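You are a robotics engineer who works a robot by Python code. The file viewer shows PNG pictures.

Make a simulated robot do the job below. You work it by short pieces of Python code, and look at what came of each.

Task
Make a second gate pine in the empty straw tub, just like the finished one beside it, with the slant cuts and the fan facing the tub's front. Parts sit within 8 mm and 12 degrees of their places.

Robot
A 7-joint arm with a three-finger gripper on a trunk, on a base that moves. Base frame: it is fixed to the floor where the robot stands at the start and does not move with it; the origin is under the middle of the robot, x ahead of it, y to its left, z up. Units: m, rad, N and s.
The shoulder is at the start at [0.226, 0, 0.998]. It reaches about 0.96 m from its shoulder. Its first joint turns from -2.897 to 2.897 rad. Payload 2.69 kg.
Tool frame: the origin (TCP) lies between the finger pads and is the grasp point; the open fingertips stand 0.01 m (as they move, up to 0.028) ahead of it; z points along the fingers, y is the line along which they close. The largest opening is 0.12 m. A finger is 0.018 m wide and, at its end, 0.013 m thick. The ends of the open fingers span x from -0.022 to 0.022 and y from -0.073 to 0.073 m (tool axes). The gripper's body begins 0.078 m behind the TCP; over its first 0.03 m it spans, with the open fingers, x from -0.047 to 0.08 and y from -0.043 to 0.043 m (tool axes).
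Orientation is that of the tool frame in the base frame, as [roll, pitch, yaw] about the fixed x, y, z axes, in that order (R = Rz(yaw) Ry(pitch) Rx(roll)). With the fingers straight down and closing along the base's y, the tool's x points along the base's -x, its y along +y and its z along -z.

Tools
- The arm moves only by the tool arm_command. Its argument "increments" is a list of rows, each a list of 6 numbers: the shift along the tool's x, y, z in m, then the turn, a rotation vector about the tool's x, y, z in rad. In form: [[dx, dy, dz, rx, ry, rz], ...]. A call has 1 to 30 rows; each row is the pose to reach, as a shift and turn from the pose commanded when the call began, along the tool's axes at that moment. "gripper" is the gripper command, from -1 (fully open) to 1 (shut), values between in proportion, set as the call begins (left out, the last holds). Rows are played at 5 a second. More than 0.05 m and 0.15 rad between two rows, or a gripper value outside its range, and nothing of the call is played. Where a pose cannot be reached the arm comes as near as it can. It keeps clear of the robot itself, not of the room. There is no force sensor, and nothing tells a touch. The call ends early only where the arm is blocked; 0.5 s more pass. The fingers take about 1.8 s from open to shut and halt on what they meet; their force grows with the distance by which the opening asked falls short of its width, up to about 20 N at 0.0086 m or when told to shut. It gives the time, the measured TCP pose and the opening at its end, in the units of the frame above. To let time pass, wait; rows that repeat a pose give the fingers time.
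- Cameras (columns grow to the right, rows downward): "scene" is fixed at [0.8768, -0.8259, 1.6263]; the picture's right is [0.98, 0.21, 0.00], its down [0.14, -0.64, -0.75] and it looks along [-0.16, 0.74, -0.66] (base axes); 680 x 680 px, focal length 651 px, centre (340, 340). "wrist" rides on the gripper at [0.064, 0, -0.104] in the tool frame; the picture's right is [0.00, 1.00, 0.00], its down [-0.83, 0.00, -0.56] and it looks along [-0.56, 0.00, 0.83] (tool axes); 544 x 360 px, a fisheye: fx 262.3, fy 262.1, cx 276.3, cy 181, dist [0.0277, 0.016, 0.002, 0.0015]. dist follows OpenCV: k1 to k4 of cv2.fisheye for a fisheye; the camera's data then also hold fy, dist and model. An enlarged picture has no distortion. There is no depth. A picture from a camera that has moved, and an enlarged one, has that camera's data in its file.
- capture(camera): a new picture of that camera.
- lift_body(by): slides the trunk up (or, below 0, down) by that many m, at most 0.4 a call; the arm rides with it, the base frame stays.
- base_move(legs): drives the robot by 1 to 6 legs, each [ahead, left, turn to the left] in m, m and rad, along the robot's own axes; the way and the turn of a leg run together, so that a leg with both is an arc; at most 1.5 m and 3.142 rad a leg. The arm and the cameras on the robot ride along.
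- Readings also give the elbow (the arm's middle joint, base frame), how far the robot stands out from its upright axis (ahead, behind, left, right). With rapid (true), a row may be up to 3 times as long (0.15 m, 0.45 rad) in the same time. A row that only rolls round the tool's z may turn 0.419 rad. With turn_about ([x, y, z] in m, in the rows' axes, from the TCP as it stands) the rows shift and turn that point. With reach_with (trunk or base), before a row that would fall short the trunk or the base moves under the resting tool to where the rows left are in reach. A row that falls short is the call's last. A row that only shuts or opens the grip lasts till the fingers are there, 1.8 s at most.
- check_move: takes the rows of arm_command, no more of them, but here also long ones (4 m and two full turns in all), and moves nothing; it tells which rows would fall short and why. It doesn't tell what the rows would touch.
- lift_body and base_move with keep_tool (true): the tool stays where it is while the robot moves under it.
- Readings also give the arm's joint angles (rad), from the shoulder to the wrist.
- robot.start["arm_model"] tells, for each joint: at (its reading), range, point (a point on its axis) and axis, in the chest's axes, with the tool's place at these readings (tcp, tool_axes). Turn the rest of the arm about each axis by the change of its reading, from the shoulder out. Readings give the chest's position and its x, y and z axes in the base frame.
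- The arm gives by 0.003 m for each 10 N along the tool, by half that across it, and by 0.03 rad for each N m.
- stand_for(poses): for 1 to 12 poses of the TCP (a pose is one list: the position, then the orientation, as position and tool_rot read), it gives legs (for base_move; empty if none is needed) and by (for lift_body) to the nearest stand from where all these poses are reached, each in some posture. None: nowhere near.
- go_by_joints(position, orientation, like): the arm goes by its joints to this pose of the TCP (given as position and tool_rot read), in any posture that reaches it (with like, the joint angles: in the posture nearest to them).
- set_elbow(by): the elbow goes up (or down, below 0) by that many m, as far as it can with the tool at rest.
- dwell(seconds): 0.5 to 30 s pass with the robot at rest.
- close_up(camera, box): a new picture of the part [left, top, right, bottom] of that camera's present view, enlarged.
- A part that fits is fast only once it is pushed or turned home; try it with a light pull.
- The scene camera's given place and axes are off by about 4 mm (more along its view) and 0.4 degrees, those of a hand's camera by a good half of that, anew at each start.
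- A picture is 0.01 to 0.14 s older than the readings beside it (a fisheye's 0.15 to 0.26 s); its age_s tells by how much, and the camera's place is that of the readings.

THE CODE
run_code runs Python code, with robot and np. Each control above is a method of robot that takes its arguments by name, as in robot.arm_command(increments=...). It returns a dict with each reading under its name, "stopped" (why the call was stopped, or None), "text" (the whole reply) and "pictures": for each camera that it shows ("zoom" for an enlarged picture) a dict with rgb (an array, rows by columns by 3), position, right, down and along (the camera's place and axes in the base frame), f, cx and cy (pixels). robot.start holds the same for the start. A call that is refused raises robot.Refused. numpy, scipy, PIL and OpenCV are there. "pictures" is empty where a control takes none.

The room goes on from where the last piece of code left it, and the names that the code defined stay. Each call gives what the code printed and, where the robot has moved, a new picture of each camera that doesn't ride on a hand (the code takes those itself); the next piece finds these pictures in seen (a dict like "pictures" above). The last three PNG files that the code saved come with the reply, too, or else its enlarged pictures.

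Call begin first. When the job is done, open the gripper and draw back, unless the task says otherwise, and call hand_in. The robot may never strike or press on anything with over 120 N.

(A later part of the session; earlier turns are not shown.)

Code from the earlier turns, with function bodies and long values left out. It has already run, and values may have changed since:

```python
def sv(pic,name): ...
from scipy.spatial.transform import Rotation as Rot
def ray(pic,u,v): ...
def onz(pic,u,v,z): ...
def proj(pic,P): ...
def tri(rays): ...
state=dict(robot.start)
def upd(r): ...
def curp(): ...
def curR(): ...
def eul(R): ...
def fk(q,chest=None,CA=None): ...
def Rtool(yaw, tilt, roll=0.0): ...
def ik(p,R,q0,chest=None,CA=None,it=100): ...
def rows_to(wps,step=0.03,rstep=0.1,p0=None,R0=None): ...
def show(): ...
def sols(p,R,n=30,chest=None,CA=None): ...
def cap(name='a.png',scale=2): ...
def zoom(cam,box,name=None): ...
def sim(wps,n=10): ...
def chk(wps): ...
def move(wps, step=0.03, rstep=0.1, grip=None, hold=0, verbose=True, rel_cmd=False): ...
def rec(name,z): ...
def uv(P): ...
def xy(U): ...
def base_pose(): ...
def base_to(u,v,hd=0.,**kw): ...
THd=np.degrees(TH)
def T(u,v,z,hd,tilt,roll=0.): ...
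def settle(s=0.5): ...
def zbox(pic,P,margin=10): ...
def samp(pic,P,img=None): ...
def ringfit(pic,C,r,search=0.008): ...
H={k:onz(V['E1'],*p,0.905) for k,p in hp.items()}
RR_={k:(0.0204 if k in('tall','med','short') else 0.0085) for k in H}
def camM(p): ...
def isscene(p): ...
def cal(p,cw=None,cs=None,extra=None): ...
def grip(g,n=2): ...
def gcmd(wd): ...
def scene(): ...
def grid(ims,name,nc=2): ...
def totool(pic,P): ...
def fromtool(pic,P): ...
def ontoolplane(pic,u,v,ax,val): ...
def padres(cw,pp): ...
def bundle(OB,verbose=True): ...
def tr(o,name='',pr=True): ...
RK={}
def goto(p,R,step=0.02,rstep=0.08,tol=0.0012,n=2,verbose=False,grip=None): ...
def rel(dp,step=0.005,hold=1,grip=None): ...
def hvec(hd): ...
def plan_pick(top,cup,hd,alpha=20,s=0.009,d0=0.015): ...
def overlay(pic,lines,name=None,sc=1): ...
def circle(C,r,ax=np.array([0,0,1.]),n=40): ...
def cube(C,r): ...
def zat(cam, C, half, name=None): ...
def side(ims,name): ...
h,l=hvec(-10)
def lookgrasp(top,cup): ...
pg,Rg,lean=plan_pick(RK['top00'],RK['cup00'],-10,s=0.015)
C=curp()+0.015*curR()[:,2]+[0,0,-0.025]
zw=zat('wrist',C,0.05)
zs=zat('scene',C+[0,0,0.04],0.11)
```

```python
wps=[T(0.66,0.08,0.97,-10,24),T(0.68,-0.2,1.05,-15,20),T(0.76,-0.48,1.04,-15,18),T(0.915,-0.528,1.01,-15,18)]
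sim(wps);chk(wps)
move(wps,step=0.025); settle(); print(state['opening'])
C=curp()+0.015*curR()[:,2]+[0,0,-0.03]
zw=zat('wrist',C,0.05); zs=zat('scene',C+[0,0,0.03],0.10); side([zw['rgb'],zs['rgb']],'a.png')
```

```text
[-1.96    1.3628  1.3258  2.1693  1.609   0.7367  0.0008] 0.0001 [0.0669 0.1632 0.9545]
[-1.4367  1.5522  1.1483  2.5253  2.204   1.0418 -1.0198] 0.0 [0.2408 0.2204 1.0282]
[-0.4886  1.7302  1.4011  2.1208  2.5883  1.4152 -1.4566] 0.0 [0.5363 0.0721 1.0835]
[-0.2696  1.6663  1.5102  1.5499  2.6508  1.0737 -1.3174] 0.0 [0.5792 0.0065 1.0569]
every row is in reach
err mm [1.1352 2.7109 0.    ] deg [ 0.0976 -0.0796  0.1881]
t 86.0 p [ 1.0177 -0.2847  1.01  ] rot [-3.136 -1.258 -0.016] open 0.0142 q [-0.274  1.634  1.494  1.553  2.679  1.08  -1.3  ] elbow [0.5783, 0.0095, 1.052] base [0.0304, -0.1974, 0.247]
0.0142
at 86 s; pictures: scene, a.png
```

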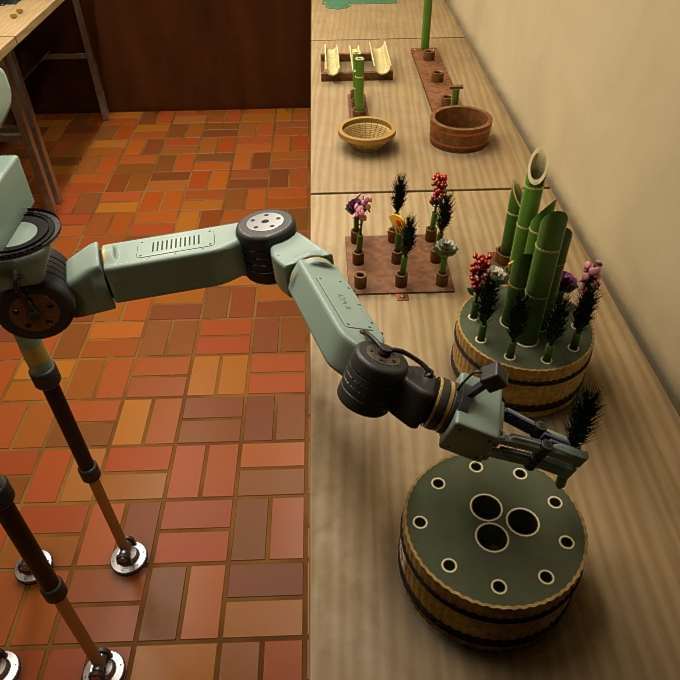

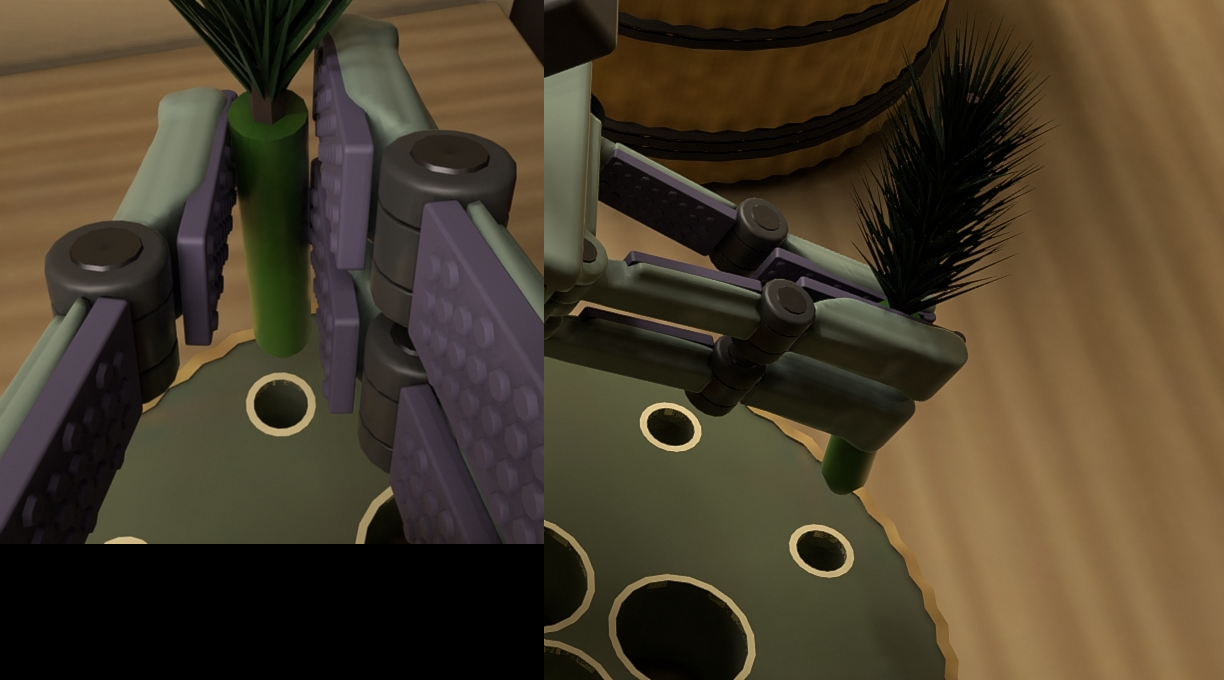

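```python
def plane(pic,a,b):
    o,d1=ray(cal(pic),*a); _,d2=ray(cal(pic),*b); n=np.cross(d1,d2); return o,n/np.linalg.norm(n)
def rayplane(pic,a,pl):
    o,d=ray(cal(pic),*a); return o+d*((pl[0]-o)@pl[1])/(d@pl[1])
def shiftpic(pic,k,r=None):
    # shift the (calibrated) camera so that hole k falls where it is seen
    c=cal(pic); cc,rr,sd=ringfit(c,H[k],RR_[k],search=0.005)
    d=H[k]-cc; c=dict(c); c['position']=c['position']+d
    return c,d,sd
def stem_axis(zw,zs,wtop,wlow,stip,sup):
    pw=plane(zw,wtop,wlow); ps=plane(zs,stip,sup)
    top=rayplane(zw,wtop,ps); tip=rayplane(zs,stip,pw)
    a=top-tip; L=np.linalg.norm(a); return top,tip,a/L,L
cw_,d,sd=shiftpic(zw,'pL1'); print(d*1000,sd); cs_,d,sd=shiftpic(zs,'pL1'); print(d*1000,sd)
top,tip,a,L=stem_axis(cw_,cs_,(268,115),(281,335),(298,485),(361,308))
print('top',uv(top),'tip',uv(tip),'L',L,'axis',np.degrees(uv(a)),'tip-hole',uv(tip-H['pL1'])*1000)
print(totool(zw,top),totool(zw,tip))
def stemlines(top,tip,r=0.0062):
    a=(top-tip)/np.linalg.norm(top-tip)
    return [(circle(top,r,a),(0,255,255)),(circle(tip+0.008*a,r,a),(0,255,255)),(circle(tip,0.003,a),(255,255,0)),([tip,top+0.09*a],(255,0,0))]
side([overlay(cw_,stemlines(top,tip)),overlay(cs_,stemlines(top,tip))],'a.png')
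```

```text
[-0.7728 -1.2331  0.    ] 2.998815165466467e-05
[-0.0634  0.0162  0.    ] 3.1991226669791666e-05
top [ 0.9322 -0.5304  1.0133] tip [ 0.9308 -0.5325  0.9435] L 0.06983634888272185 axis [ 1.1025  1.7964 57.257 ] tip-hole [-0.645  -0.0139 32.021 ]
[[0.0081 0.0005 0.0146]] [[-0.0586  0.003   0.0354]]
at 86 s; pictures: a.png
```

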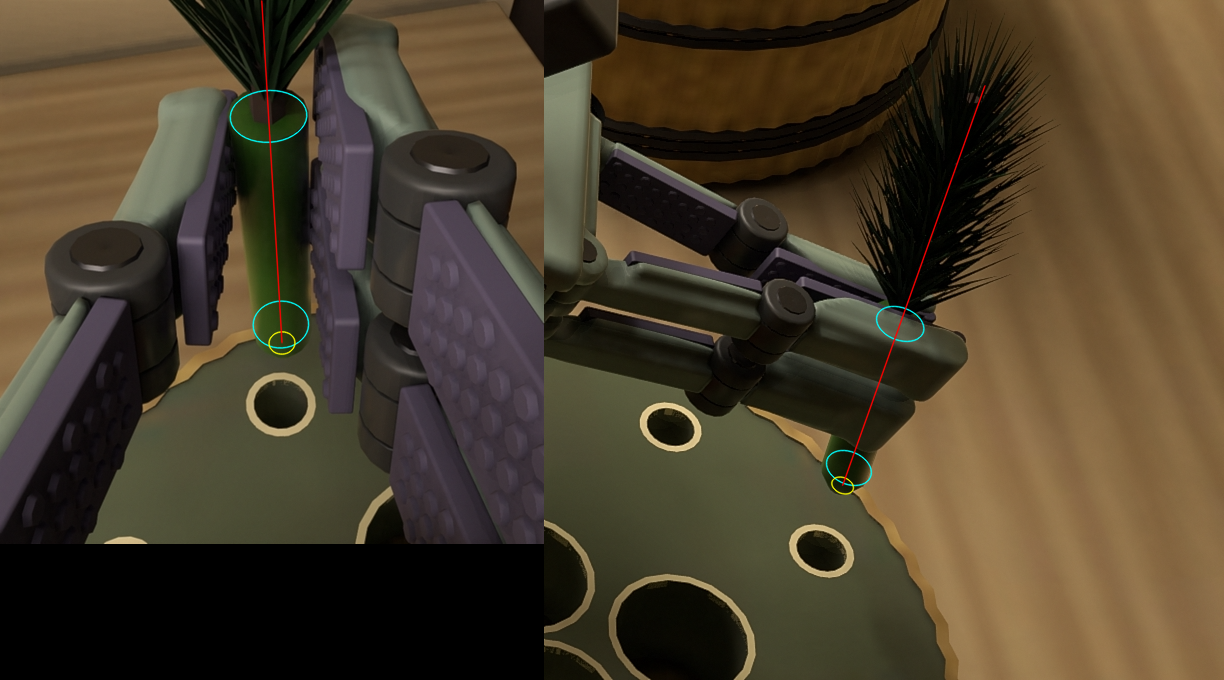

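```python
Z=np.array([0,0,1.])
def upright_pose(tip,a,target):
    # tool pose (from the present readings) that makes axis a vertical and puts tip on target
    rv=np.cross(a,Z); n=np.linalg.norm(rv); Q=Rot.from_rotvec(rv/max(n,1e-9)*np.arcsin(min(1,n))).as_matrix()
    return target+Q@(curp()-tip),Q@curR()
IH={'tip':totool(zw,tip)[0],'top':totool(zw,top)[0]}
def inhand(): return curp()+curR()@IH['top'],curp()+curR()@IH['tip']
def lookhole(k,name='a.png',hw=0.03,hs=0.05):
    top,tip=inhand()
    zw=zat('wrist',H[k]+[0,0,0.012],hw); zs=zat('scene',H[k]+[0,0,0.015],hs)
    L=stemlines(top,tip)+[(circle(H[k],RR_[k]),(255,0,255))]
    side([overlay(zw,L),overlay(zs,L)],name); print('tip-hole',uv(tip-H[k])*1000); return zw,zs
p,R=upright_pose(tip,a,H['pL1']+[0,0,0.005])
goto(p,R,step=0.01,verbose=True); settle()
zw,zs=lookhole('pL1')
```

```text
goto err mm [ 0.2  0.1 -0.6] deg [-0.15  0.22 -0.06]
tip-hole [-0.309  -0.0668  4.7352]
at 88 s; pictures: scene, a.png
```

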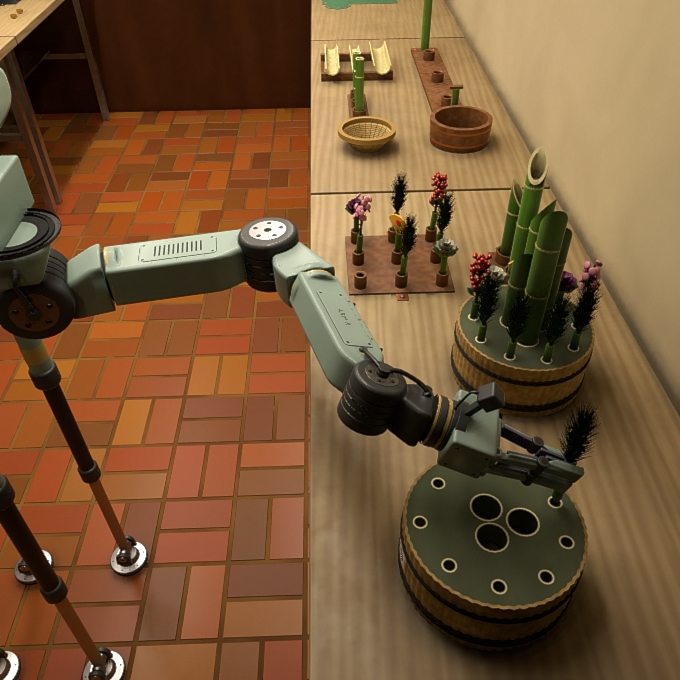

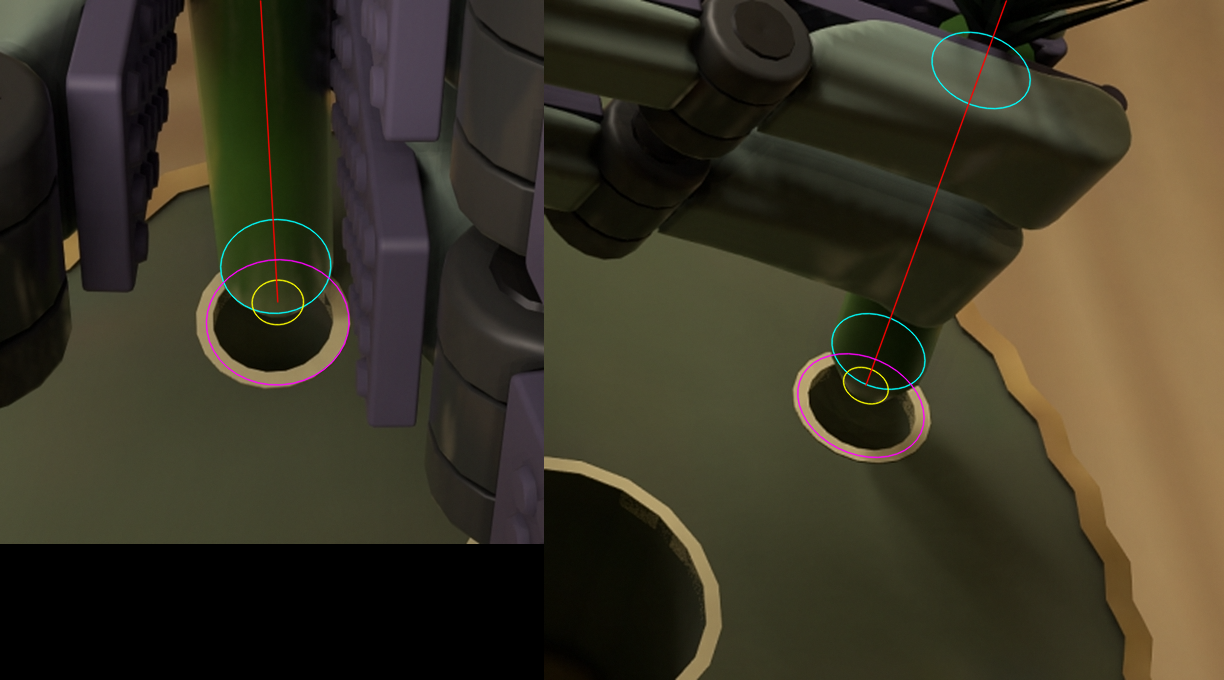

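```python
rel([0,0,-0.037],step=0.004); settle(); print(state['opening'],'low corner',(curp()+curR()@np.array([-0.022,0,0.028]))[2]-0.9114)
zw,zs=lookhole('pL1',hw=0.04,hs=0.07)
```

```text
0.0142 low corner 0.004161365971583897
tip-hole [  0.8526  -1.1558 -33.0653]
at 91 s; pictures: scene, a.png
```

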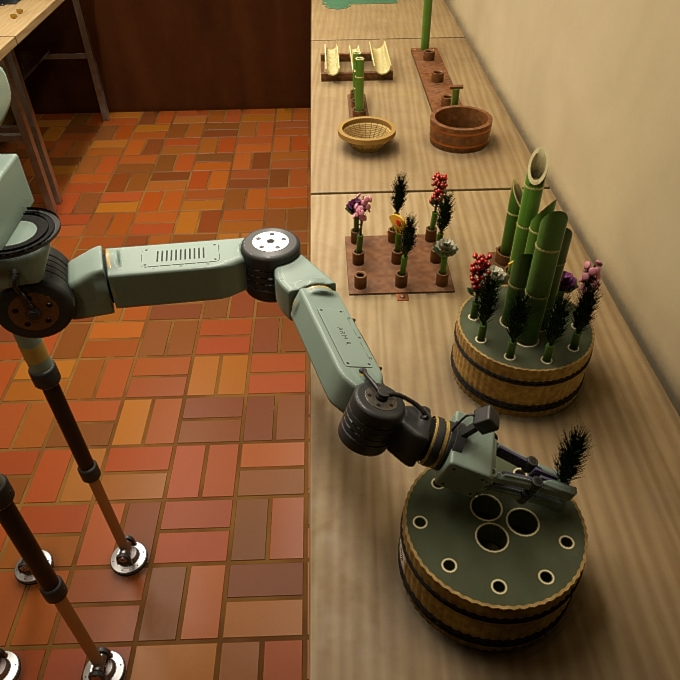

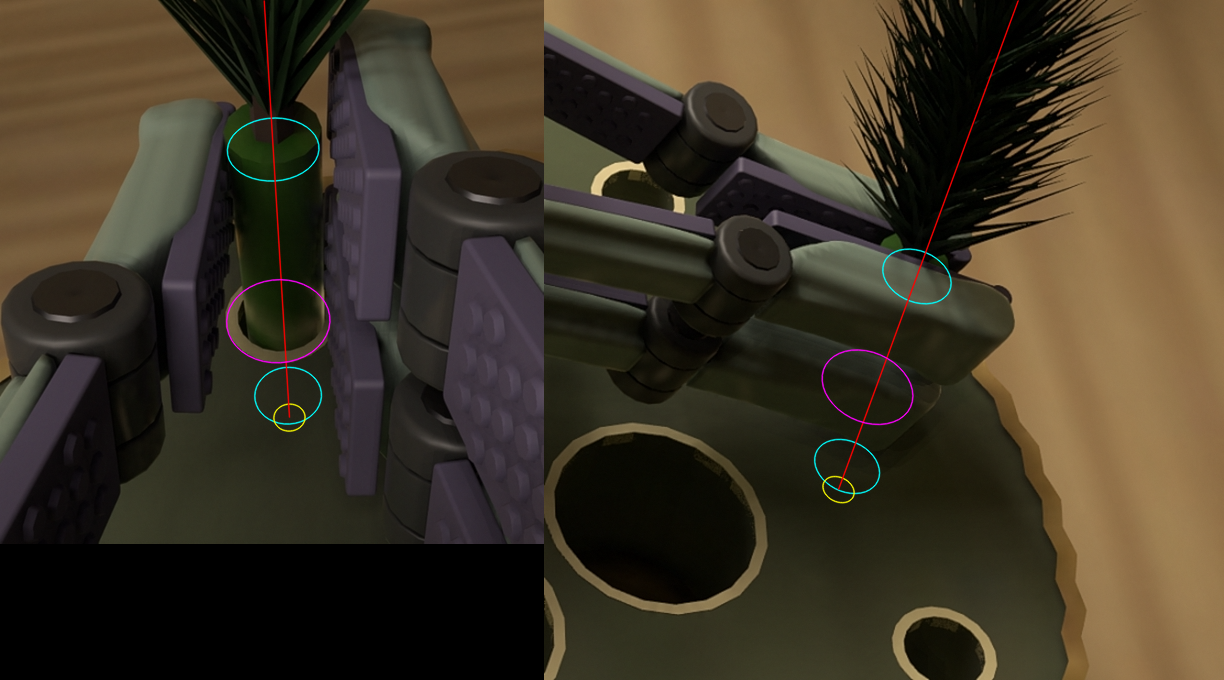

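```python
def release(hd,wd=0.03,back=0.06,up=0.02):
    grip(gcmd(0.019),n=3); grip(gcmd(wd),n=2)
    h,l=hvec(hd); rel(-back*h+[0,0,up],step=0.015); settle()
release(-15)
zw=zat('wrist',H['pL1']+[0,0,0.03],0.07); zs=zat('scene',H['pL1']+[0,0,0.05],0.09)
L=[(circle(H['pL1']+[0,0,0.031],0.0062),(0,255,255)),(circle(H['pL1'],0.0085),(255,0,255))]
side([overlay(zw,L),overlay(zs,L)],'a.png')
```

```text
at 95 s; pictures: scene, a.png
```

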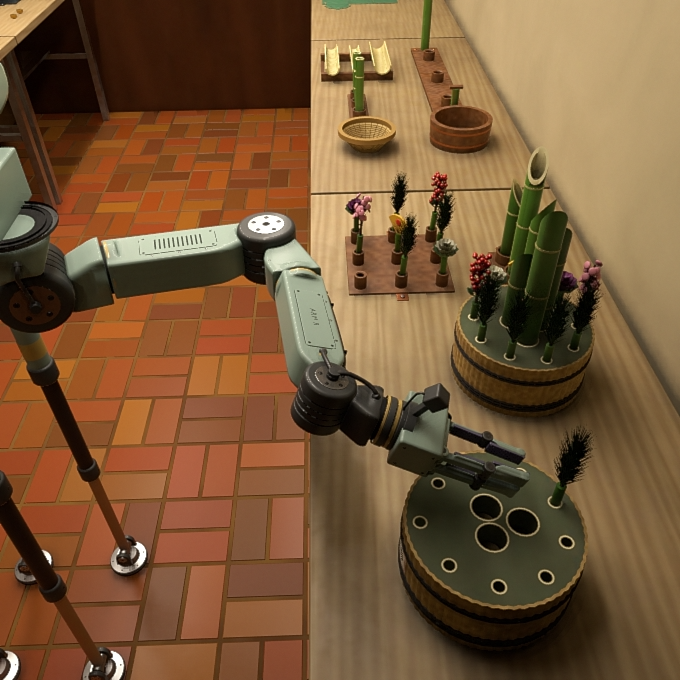

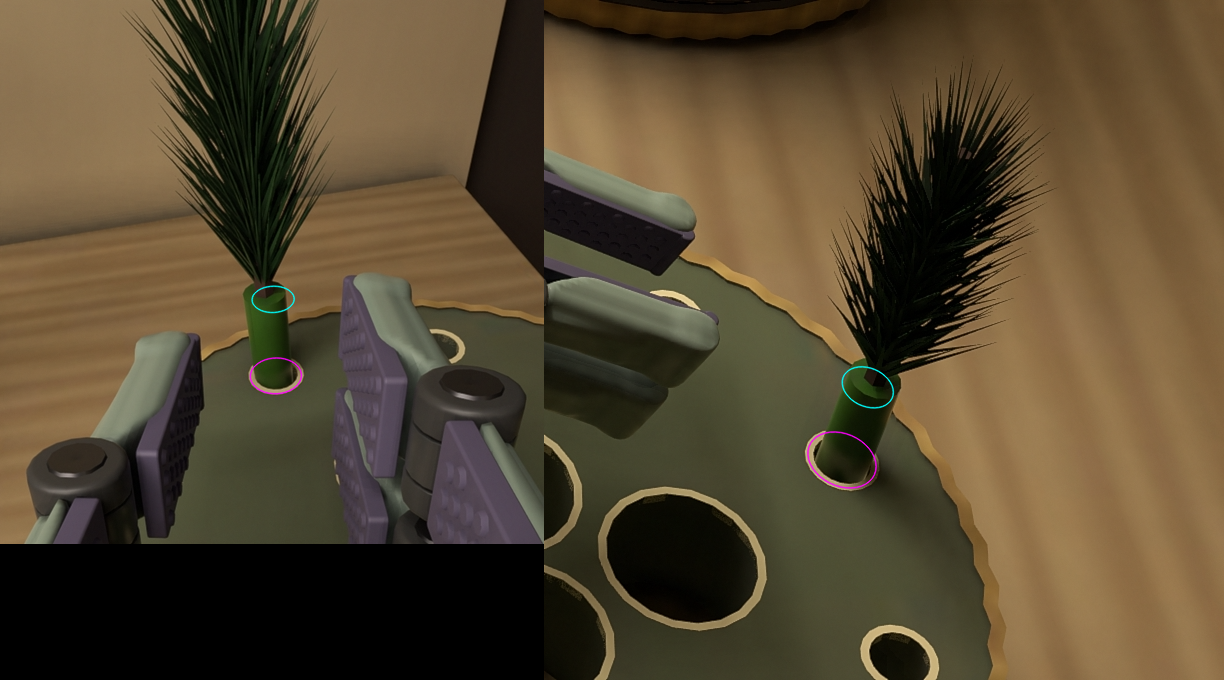

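```python
def pregrasp(top,cup,hd,back=0.06,**kw):
    pg,Rg,lean=plan_pick(top,cup,hd,**kw); h,l=hvec(hd); print('grasp',uv(pg),'lean',np.degrees(lean)); return pg,Rg,h,l
pg,Rg,h,l=pregrasp(RK['top10'],RK['cup10'],4,s=0.0155,d0=0.014)
wps=[T(0.76,-0.49,1.03,-15,18),T(0.68,-0.2,1.05,-15,20),T(0.68,0.06,0.99,0,25),(pg-0.065*h+[0,0,0.02],Rg)]
sim(wps);chk(wps)
move(wps,grip=gcmd(0.032),verbose=False)
goto(pg-0.04*h+[0,0,0.003],Rg,verbose=True)
goto(pg,Rg,step=0.01,verbose=True); settle(); show()
zw,zs=lookgrasp(RK['top10'],RK['cup10'])
```

```text
grasp [0.7984 0.0802 0.8693] lean 4.470712315533643
[-0.4492  1.6175  1.4181  2.122   2.6907  1.4585 -1.4225] 0.0 [0.5488 0.0637 1.0606]
[-1.4352  1.4926  1.1914  2.546   2.2633  1.0577 -1.0039] 0.0 [0.2426 0.2201 1.0233]
[-1.8844  1.4182  1.3426  2.2684  2.0161  0.7938 -0.5059] 0.0 [0.0895 0.1788 0.9916]
[-1.7749  1.2207  1.5248  2.1391  2.379   0.7538 -0.5747] 0.0 [0.1343 0.1785 0.9165]
every row is in reach
goto err mm [-0.5  0.1 -0.5] deg [0.02 0.06 0.27]
goto err mm [-0.2  0.8 -0.3] deg [0.07 0.07 0.26]
t 105.2 p [0.754  0.2745 0.8689] rot [-3.138 -1.143  0.319] open 0.0317 q [-1.592  1.19   1.496  1.941  2.426  0.724 -0.565] elbow [0.1954, 0.1919, 0.9079] base [0.0304, -0.1974, 0.247]
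at 105 s; pictures: scene, a.png
```

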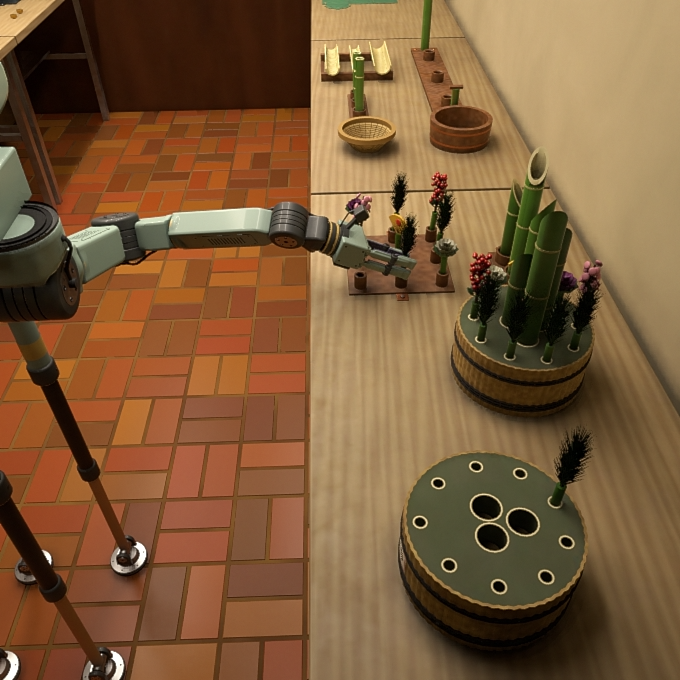

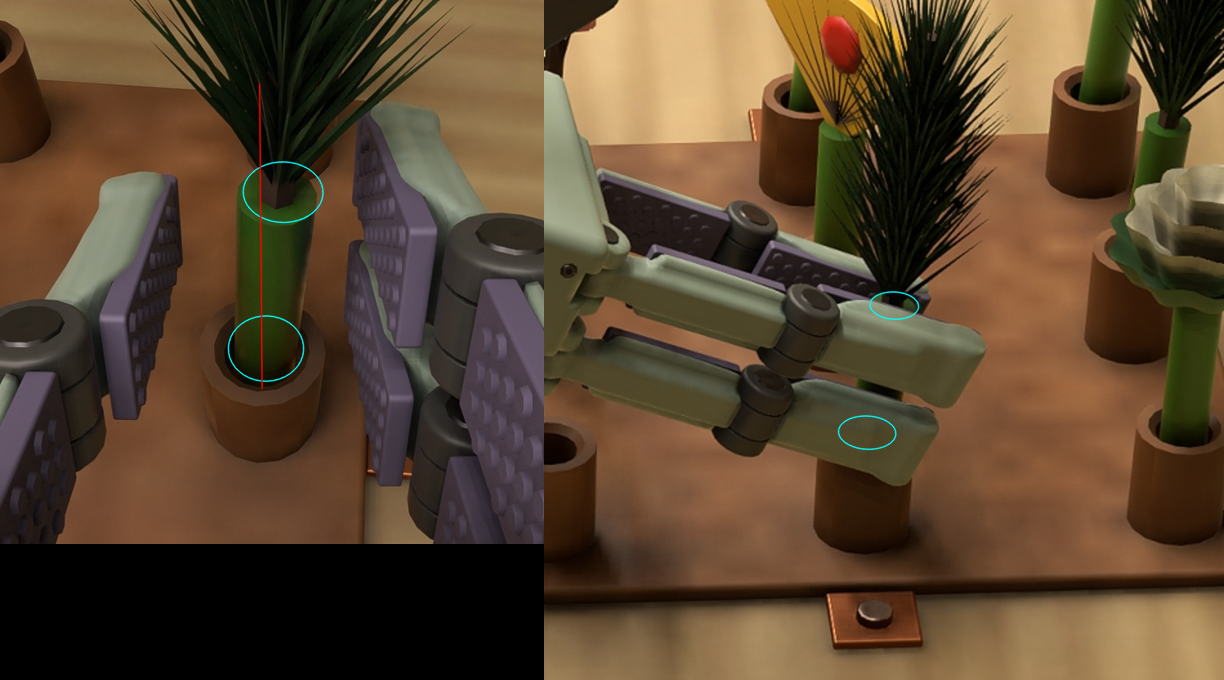

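```python
rel([0,0,0.001])
grip(gcmd(0.017)); grip(gcmd(0.005),n=4); settle(); print(state['opening'])
zw1=zat('wrist',(RK['top10']+RK['cup10'])/2,0.045)
rel(0.001*h+[0,0,0.025],step=0.005,hold=0); rel(0.002*h+[0,0,0.035],step=0.008); settle(); print(state['opening'])
C=curp()+0.015*curR()[:,2]+[0,0,-0.025]
zw=zat('wrist',C,0.05); zs=zat('scene',C+[0,0,0.04],0.11); side([zw1['rgb'],zw['rgb'],zs['rgb']],'a.png')
```

```text
0.0133
0.0133
at 112 s; pictures: scene, a.png
```

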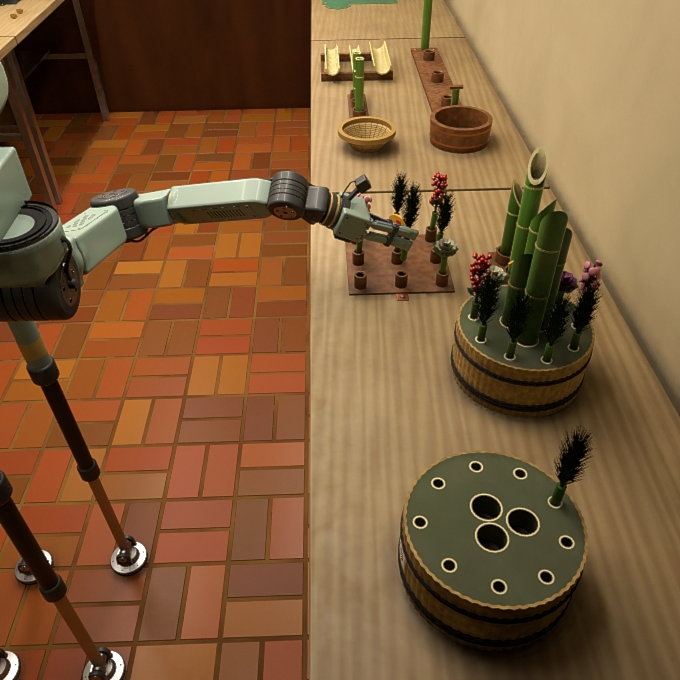

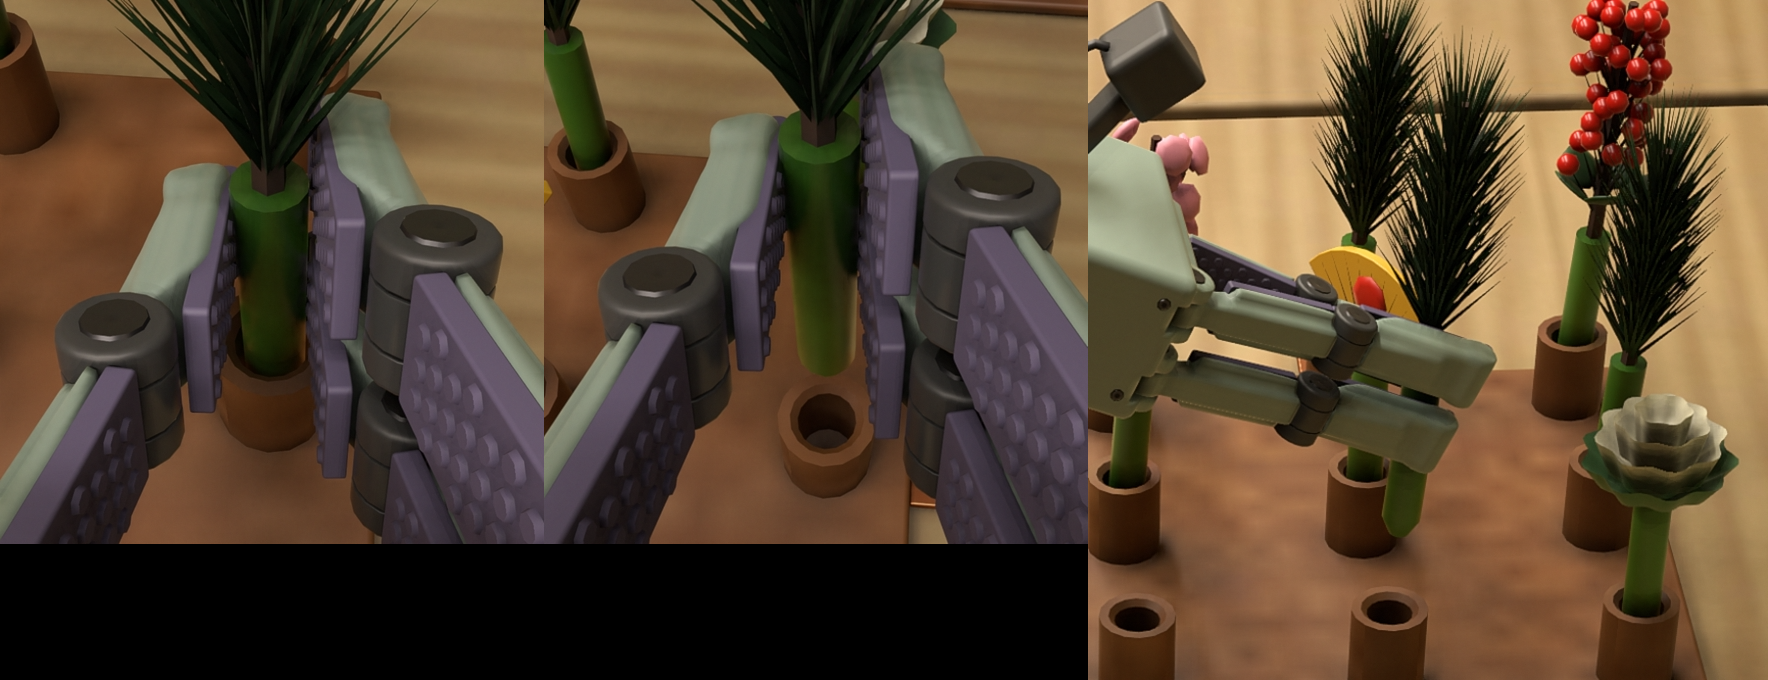

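```python
def hover(k,hd,tilt,dz=0.098,d0=0.012):
    h,l=hvec(hd); return H[k]-d0*h+[0,0,dz],Rtool(hd+THd,tilt)
def lookhover(k):
    C=curp()+0.015*curR()[:,2]+[0,0,-0.033]
    zw=zat('wrist',C,0.05); zs=zat('scene',C+[0,0,0.01],0.075); side([zw['rgb'],zs['rgb']],'a.png'); return zw,zs
wps=[T(0.70,0.06,0.97,0,24),T(0.68,-0.2,1.05,-15,20),T(0.76,-0.55,1.04,-8,19),T(0.85,-0.587,1.015,-6,19),hover('pR1',-6,19)]
sim(wps);chk(wps)
move(wps,step=0.025); settle(); print(state['opening'])
zw,zs=lookhover('pR1')
```

```text
[-1.8356  1.3552  1.3814  2.2346  2.1101  0.7856 -0.5092] 0.0 [0.1072 0.1833 0.968 ]
[-1.4208  1.4611  1.1803  2.5457  2.2631  1.0847 -0.9801] 0.0 [0.2475 0.2198 1.0125]
[-0.2022  1.6874  1.4471  1.9328  2.6594  1.6227 -1.511 ] 0.0 [ 0.5876 -0.0161  1.0847]
[-0.0685  1.6496  1.5154  1.5708  2.7183  1.4264 -1.4615] 0.0 [ 0.6029 -0.0617  1.0688]
[-0.0143  1.6346  1.5263  1.3237  2.718   1.2458 -1.3883] 0.0 [ 0.6071 -0.0808  1.063 ]
every row is in reach
err mm [ 0.0816  1.0659 -1.6411] deg [ 0.0589 -0.3282  0.1973]
t 120.8 p [ 1.0335 -0.3443  1.0078] rot [-3.141 -1.245  0.146] open 0.0133 q [-0.014  1.688  1.597  1.321  2.672  1.223 -1.443] elbow [0.6065, -0.0831, 1.0808] base [0.0304, -0.1974, 0.247]
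0.0133
at 121 s; pictures: scene, a.png
```

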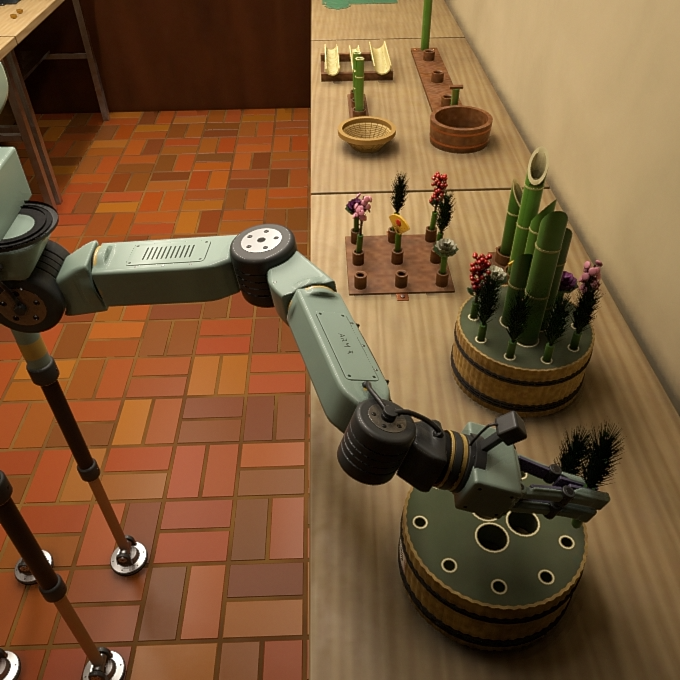

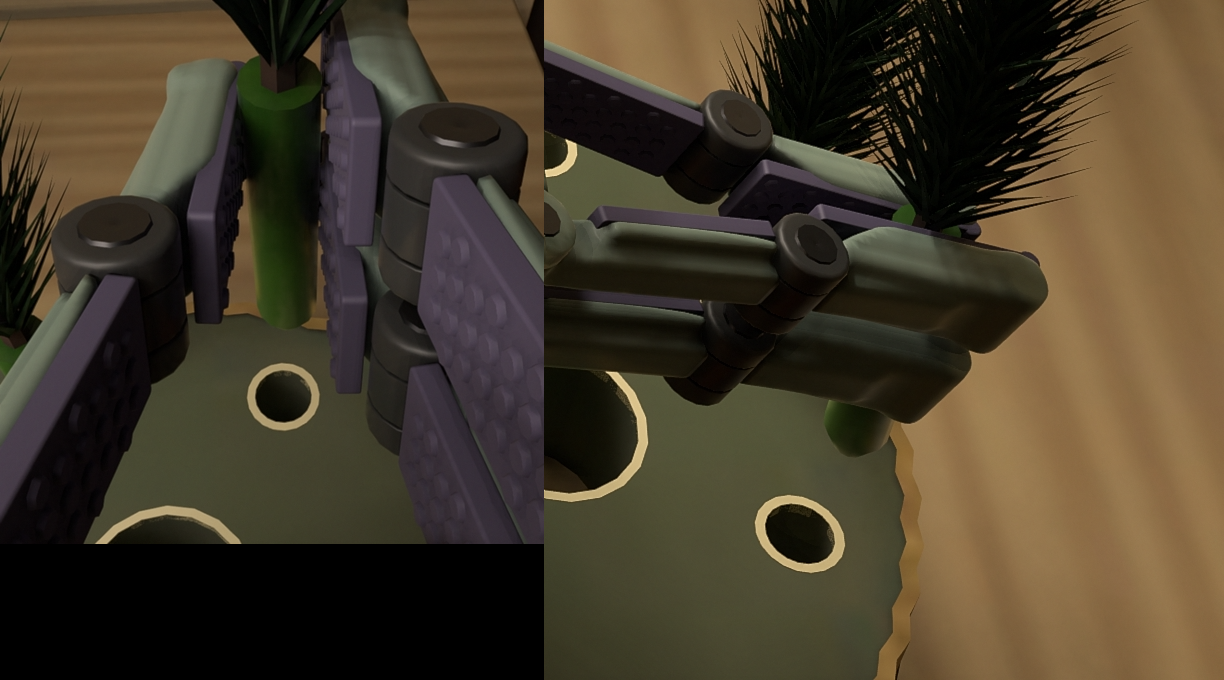

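```python
def measure(k,zw,zs,wtop,wlow,stip,sup,name='b.png'):
    cw_,d,sd=shiftpic(zw,k); print('wrist shift',d*1000,sd)
    if sd>0.0003: cw_=cal(zw)
    cs_,d,sd=shiftpic(zs,k); print('scene shift',d*1000,sd)
    if sd>0.0003: cs_=cal(zs)
    top,tip,a,L=stem_axis(cw_,cs_,wtop,wlow,stip,sup)
    print('L',L,'axis',np.degrees(uv(a))[:2],'tip-hole',uv(tip-H[k])*1000)
    IH['tip']=totool(zw,tip)[0];IH['top']=totool(zw,top)[0]; print(IH)
    side([overlay(cw_,stemlines(top,tip)),overlay(cs_,stemlines(top,tip))],name)
    return top,tip,a
top,tip,a=measure('pR1',zw,zs,(279,81),(286,305),(308,446),(387,221))
assert abs(a[2])>0.99
p,R=upright_pose(tip,a,H['pR1']+[0,0,0.005])
goto(p,R,step=0.01,verbose=True); settle()
zw,zs=lookhole('pR1')
```

```text
wrist shift [-1.442   0.1068  0.    ] 3.06483998125109e-05
scene shift [-0.0747  0.0706  0.    ] 3.239379213919747e-05
L 0.07205755273331539 axis [-1.2478  1.0842] tip-hole [ 2.9744 -1.1252 34.6576]
{'tip': array([-0.0538,  0.002 ,  0.0342]), 'top': array([0.0139, 0.0008, 0.0096])}
goto err mm [1.3 1.3 0.9] deg [ 0.06 -0.11 -0.17]
tip-hole [1.6501 0.9053 5.9183]
at 124 s; pictures: scene, b.png, a.png
```

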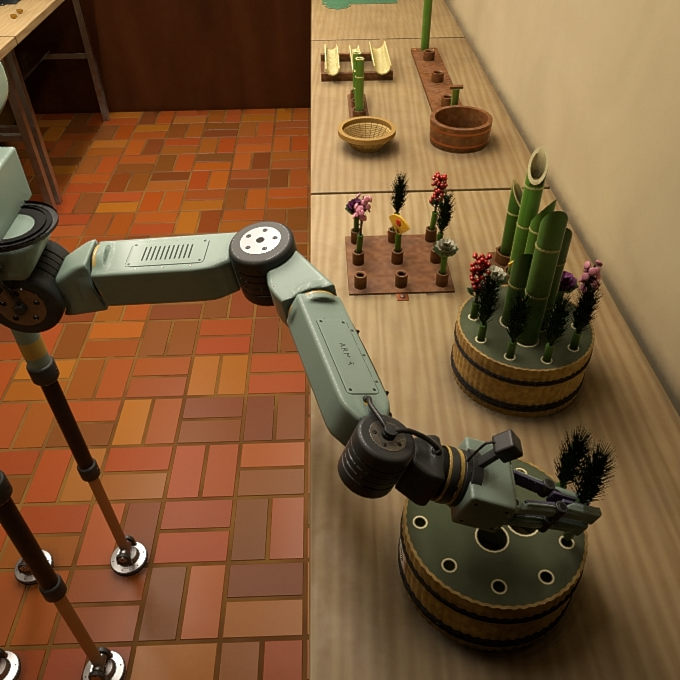

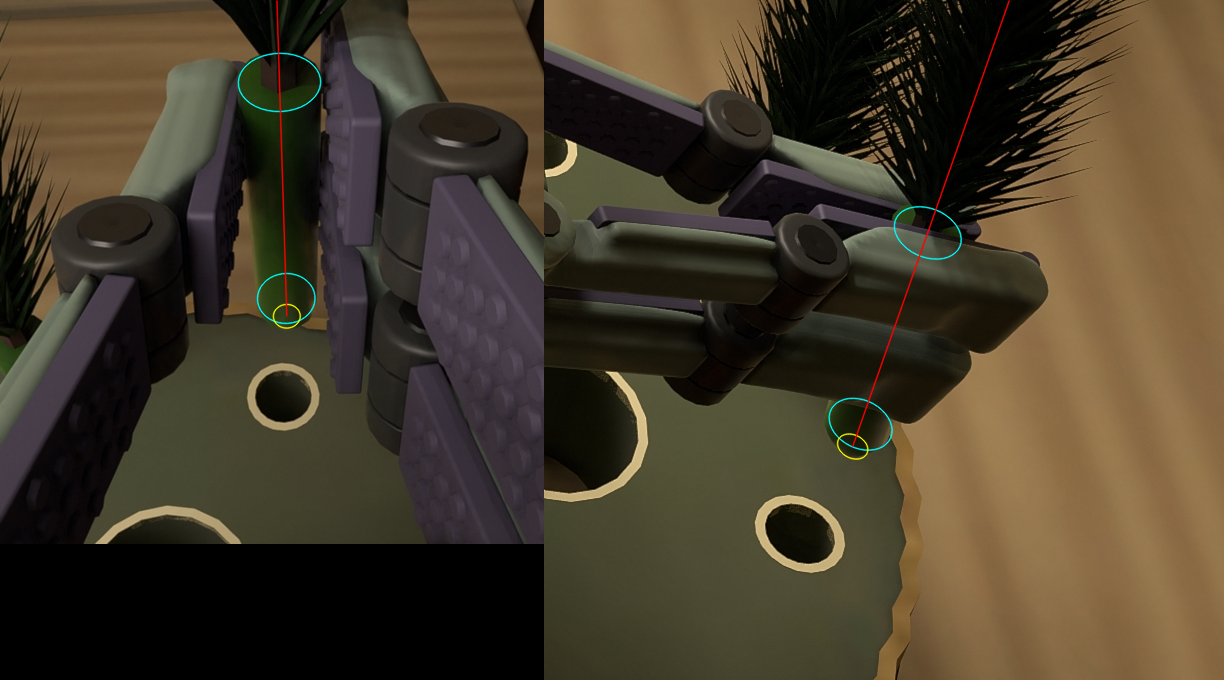

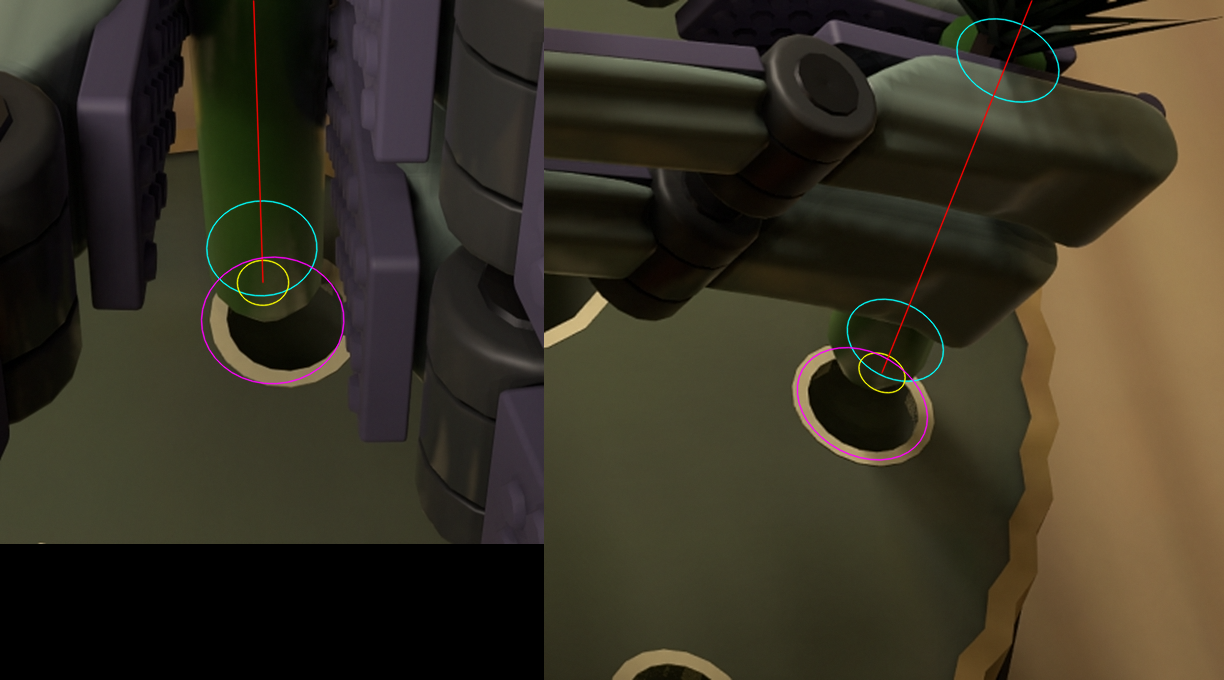

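```python
rel(xy([-0.0007,-0.002,-0.001])); settle()
zw,zs=lookhole('pR1')
```

```text
tip-hole [ 0.8441 -1.057   5.1183]
at 125 s; pictures: scene, a.png
```

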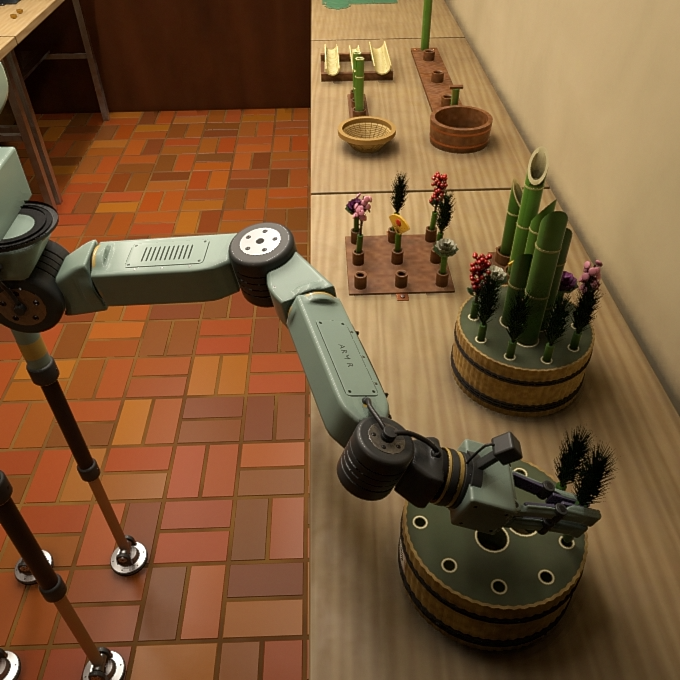

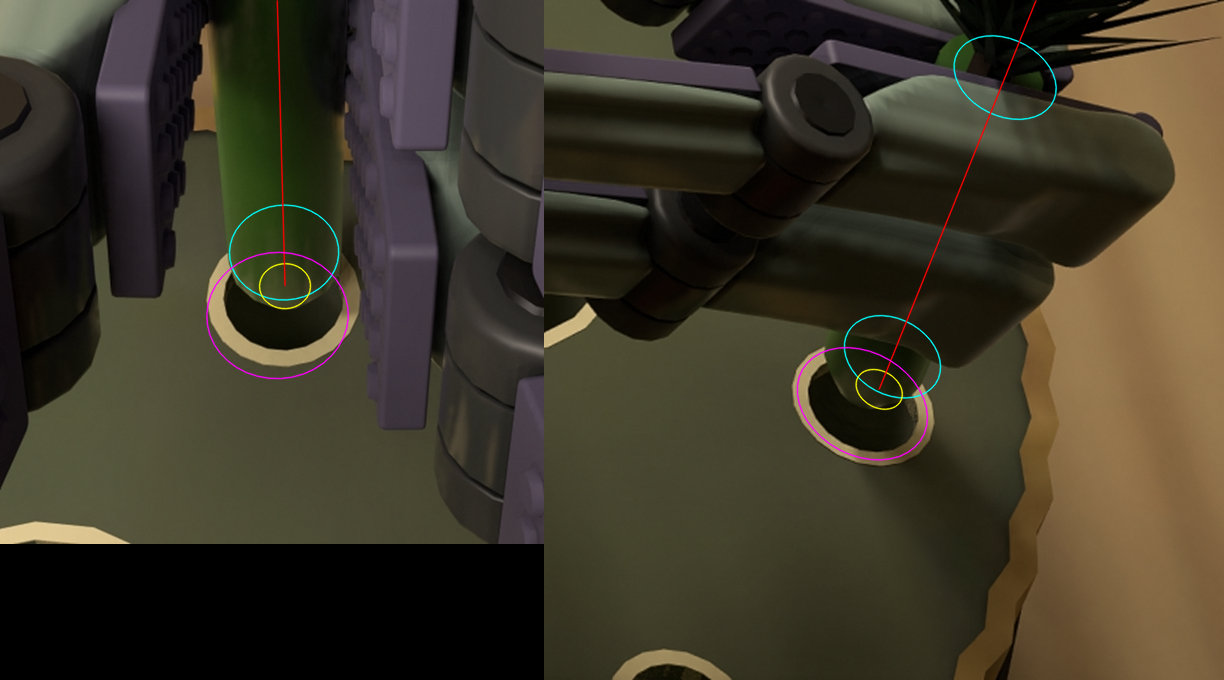

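```python
def lowc(): return min((curp()+curR()@np.array([-0.022,y,z]))[2] for y in(-0.02,0.02) for z in (0.028,-0.02))-0.9114
def insert(k,clear=0.0035,name='b.png'):
    rel([0,0,-(lowc()-clear)],step=0.004); settle(); print('open',state['opening'],'low',lowc())
    return lookhole(k,name,hw=0.04,hs=0.07)
def lookseated(k,name='a.png',hw=0.07,hs=0.09):
    zw=zat('wrist',H[k]+[0,0,0.03],hw); zs=zat('scene',H[k]+[0,0,0.05],hs)
    L=[(circle(H[k]+[0,0,0.031],0.0062),(0,255,255)),(circle(H[k],0.0085),(255,0,255))]
    side([overlay(zw,L),overlay(zs,L)],name); return zw,zs
zw,zs=insert('pR1')
```

```text
open 0.0133 low 0.0027352440592623983
tip-hole [  0.0931  -0.7638 -28.9817]
at 128 s; pictures: scene, b.png
```

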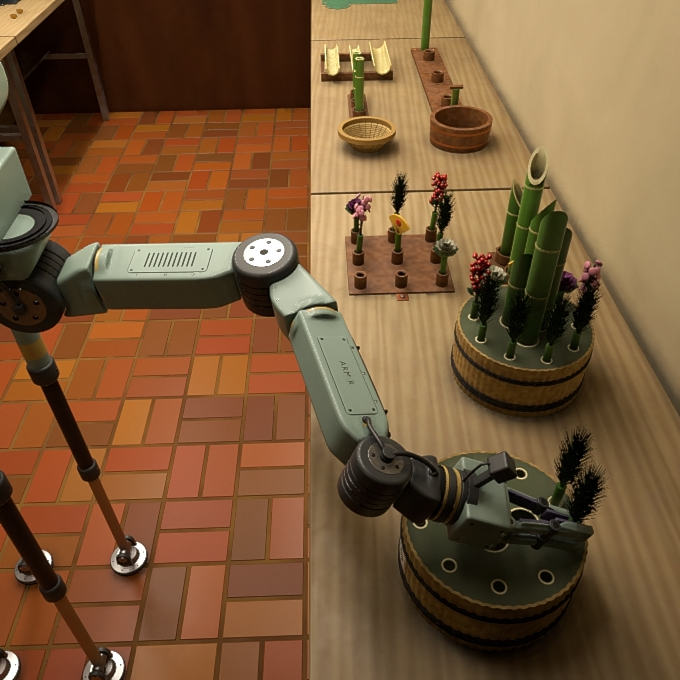

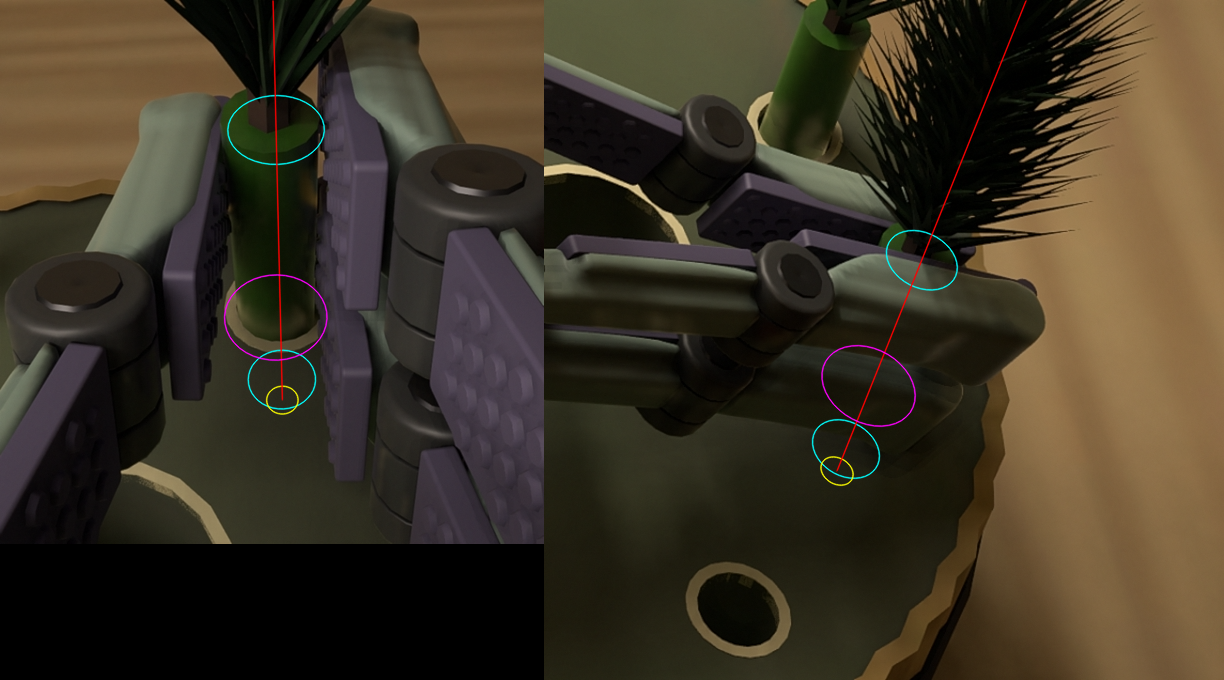

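```python
release(-6); zw,zs=lookseated('pR1')
```

```text
at 131 s; pictures: scene, a.png
```

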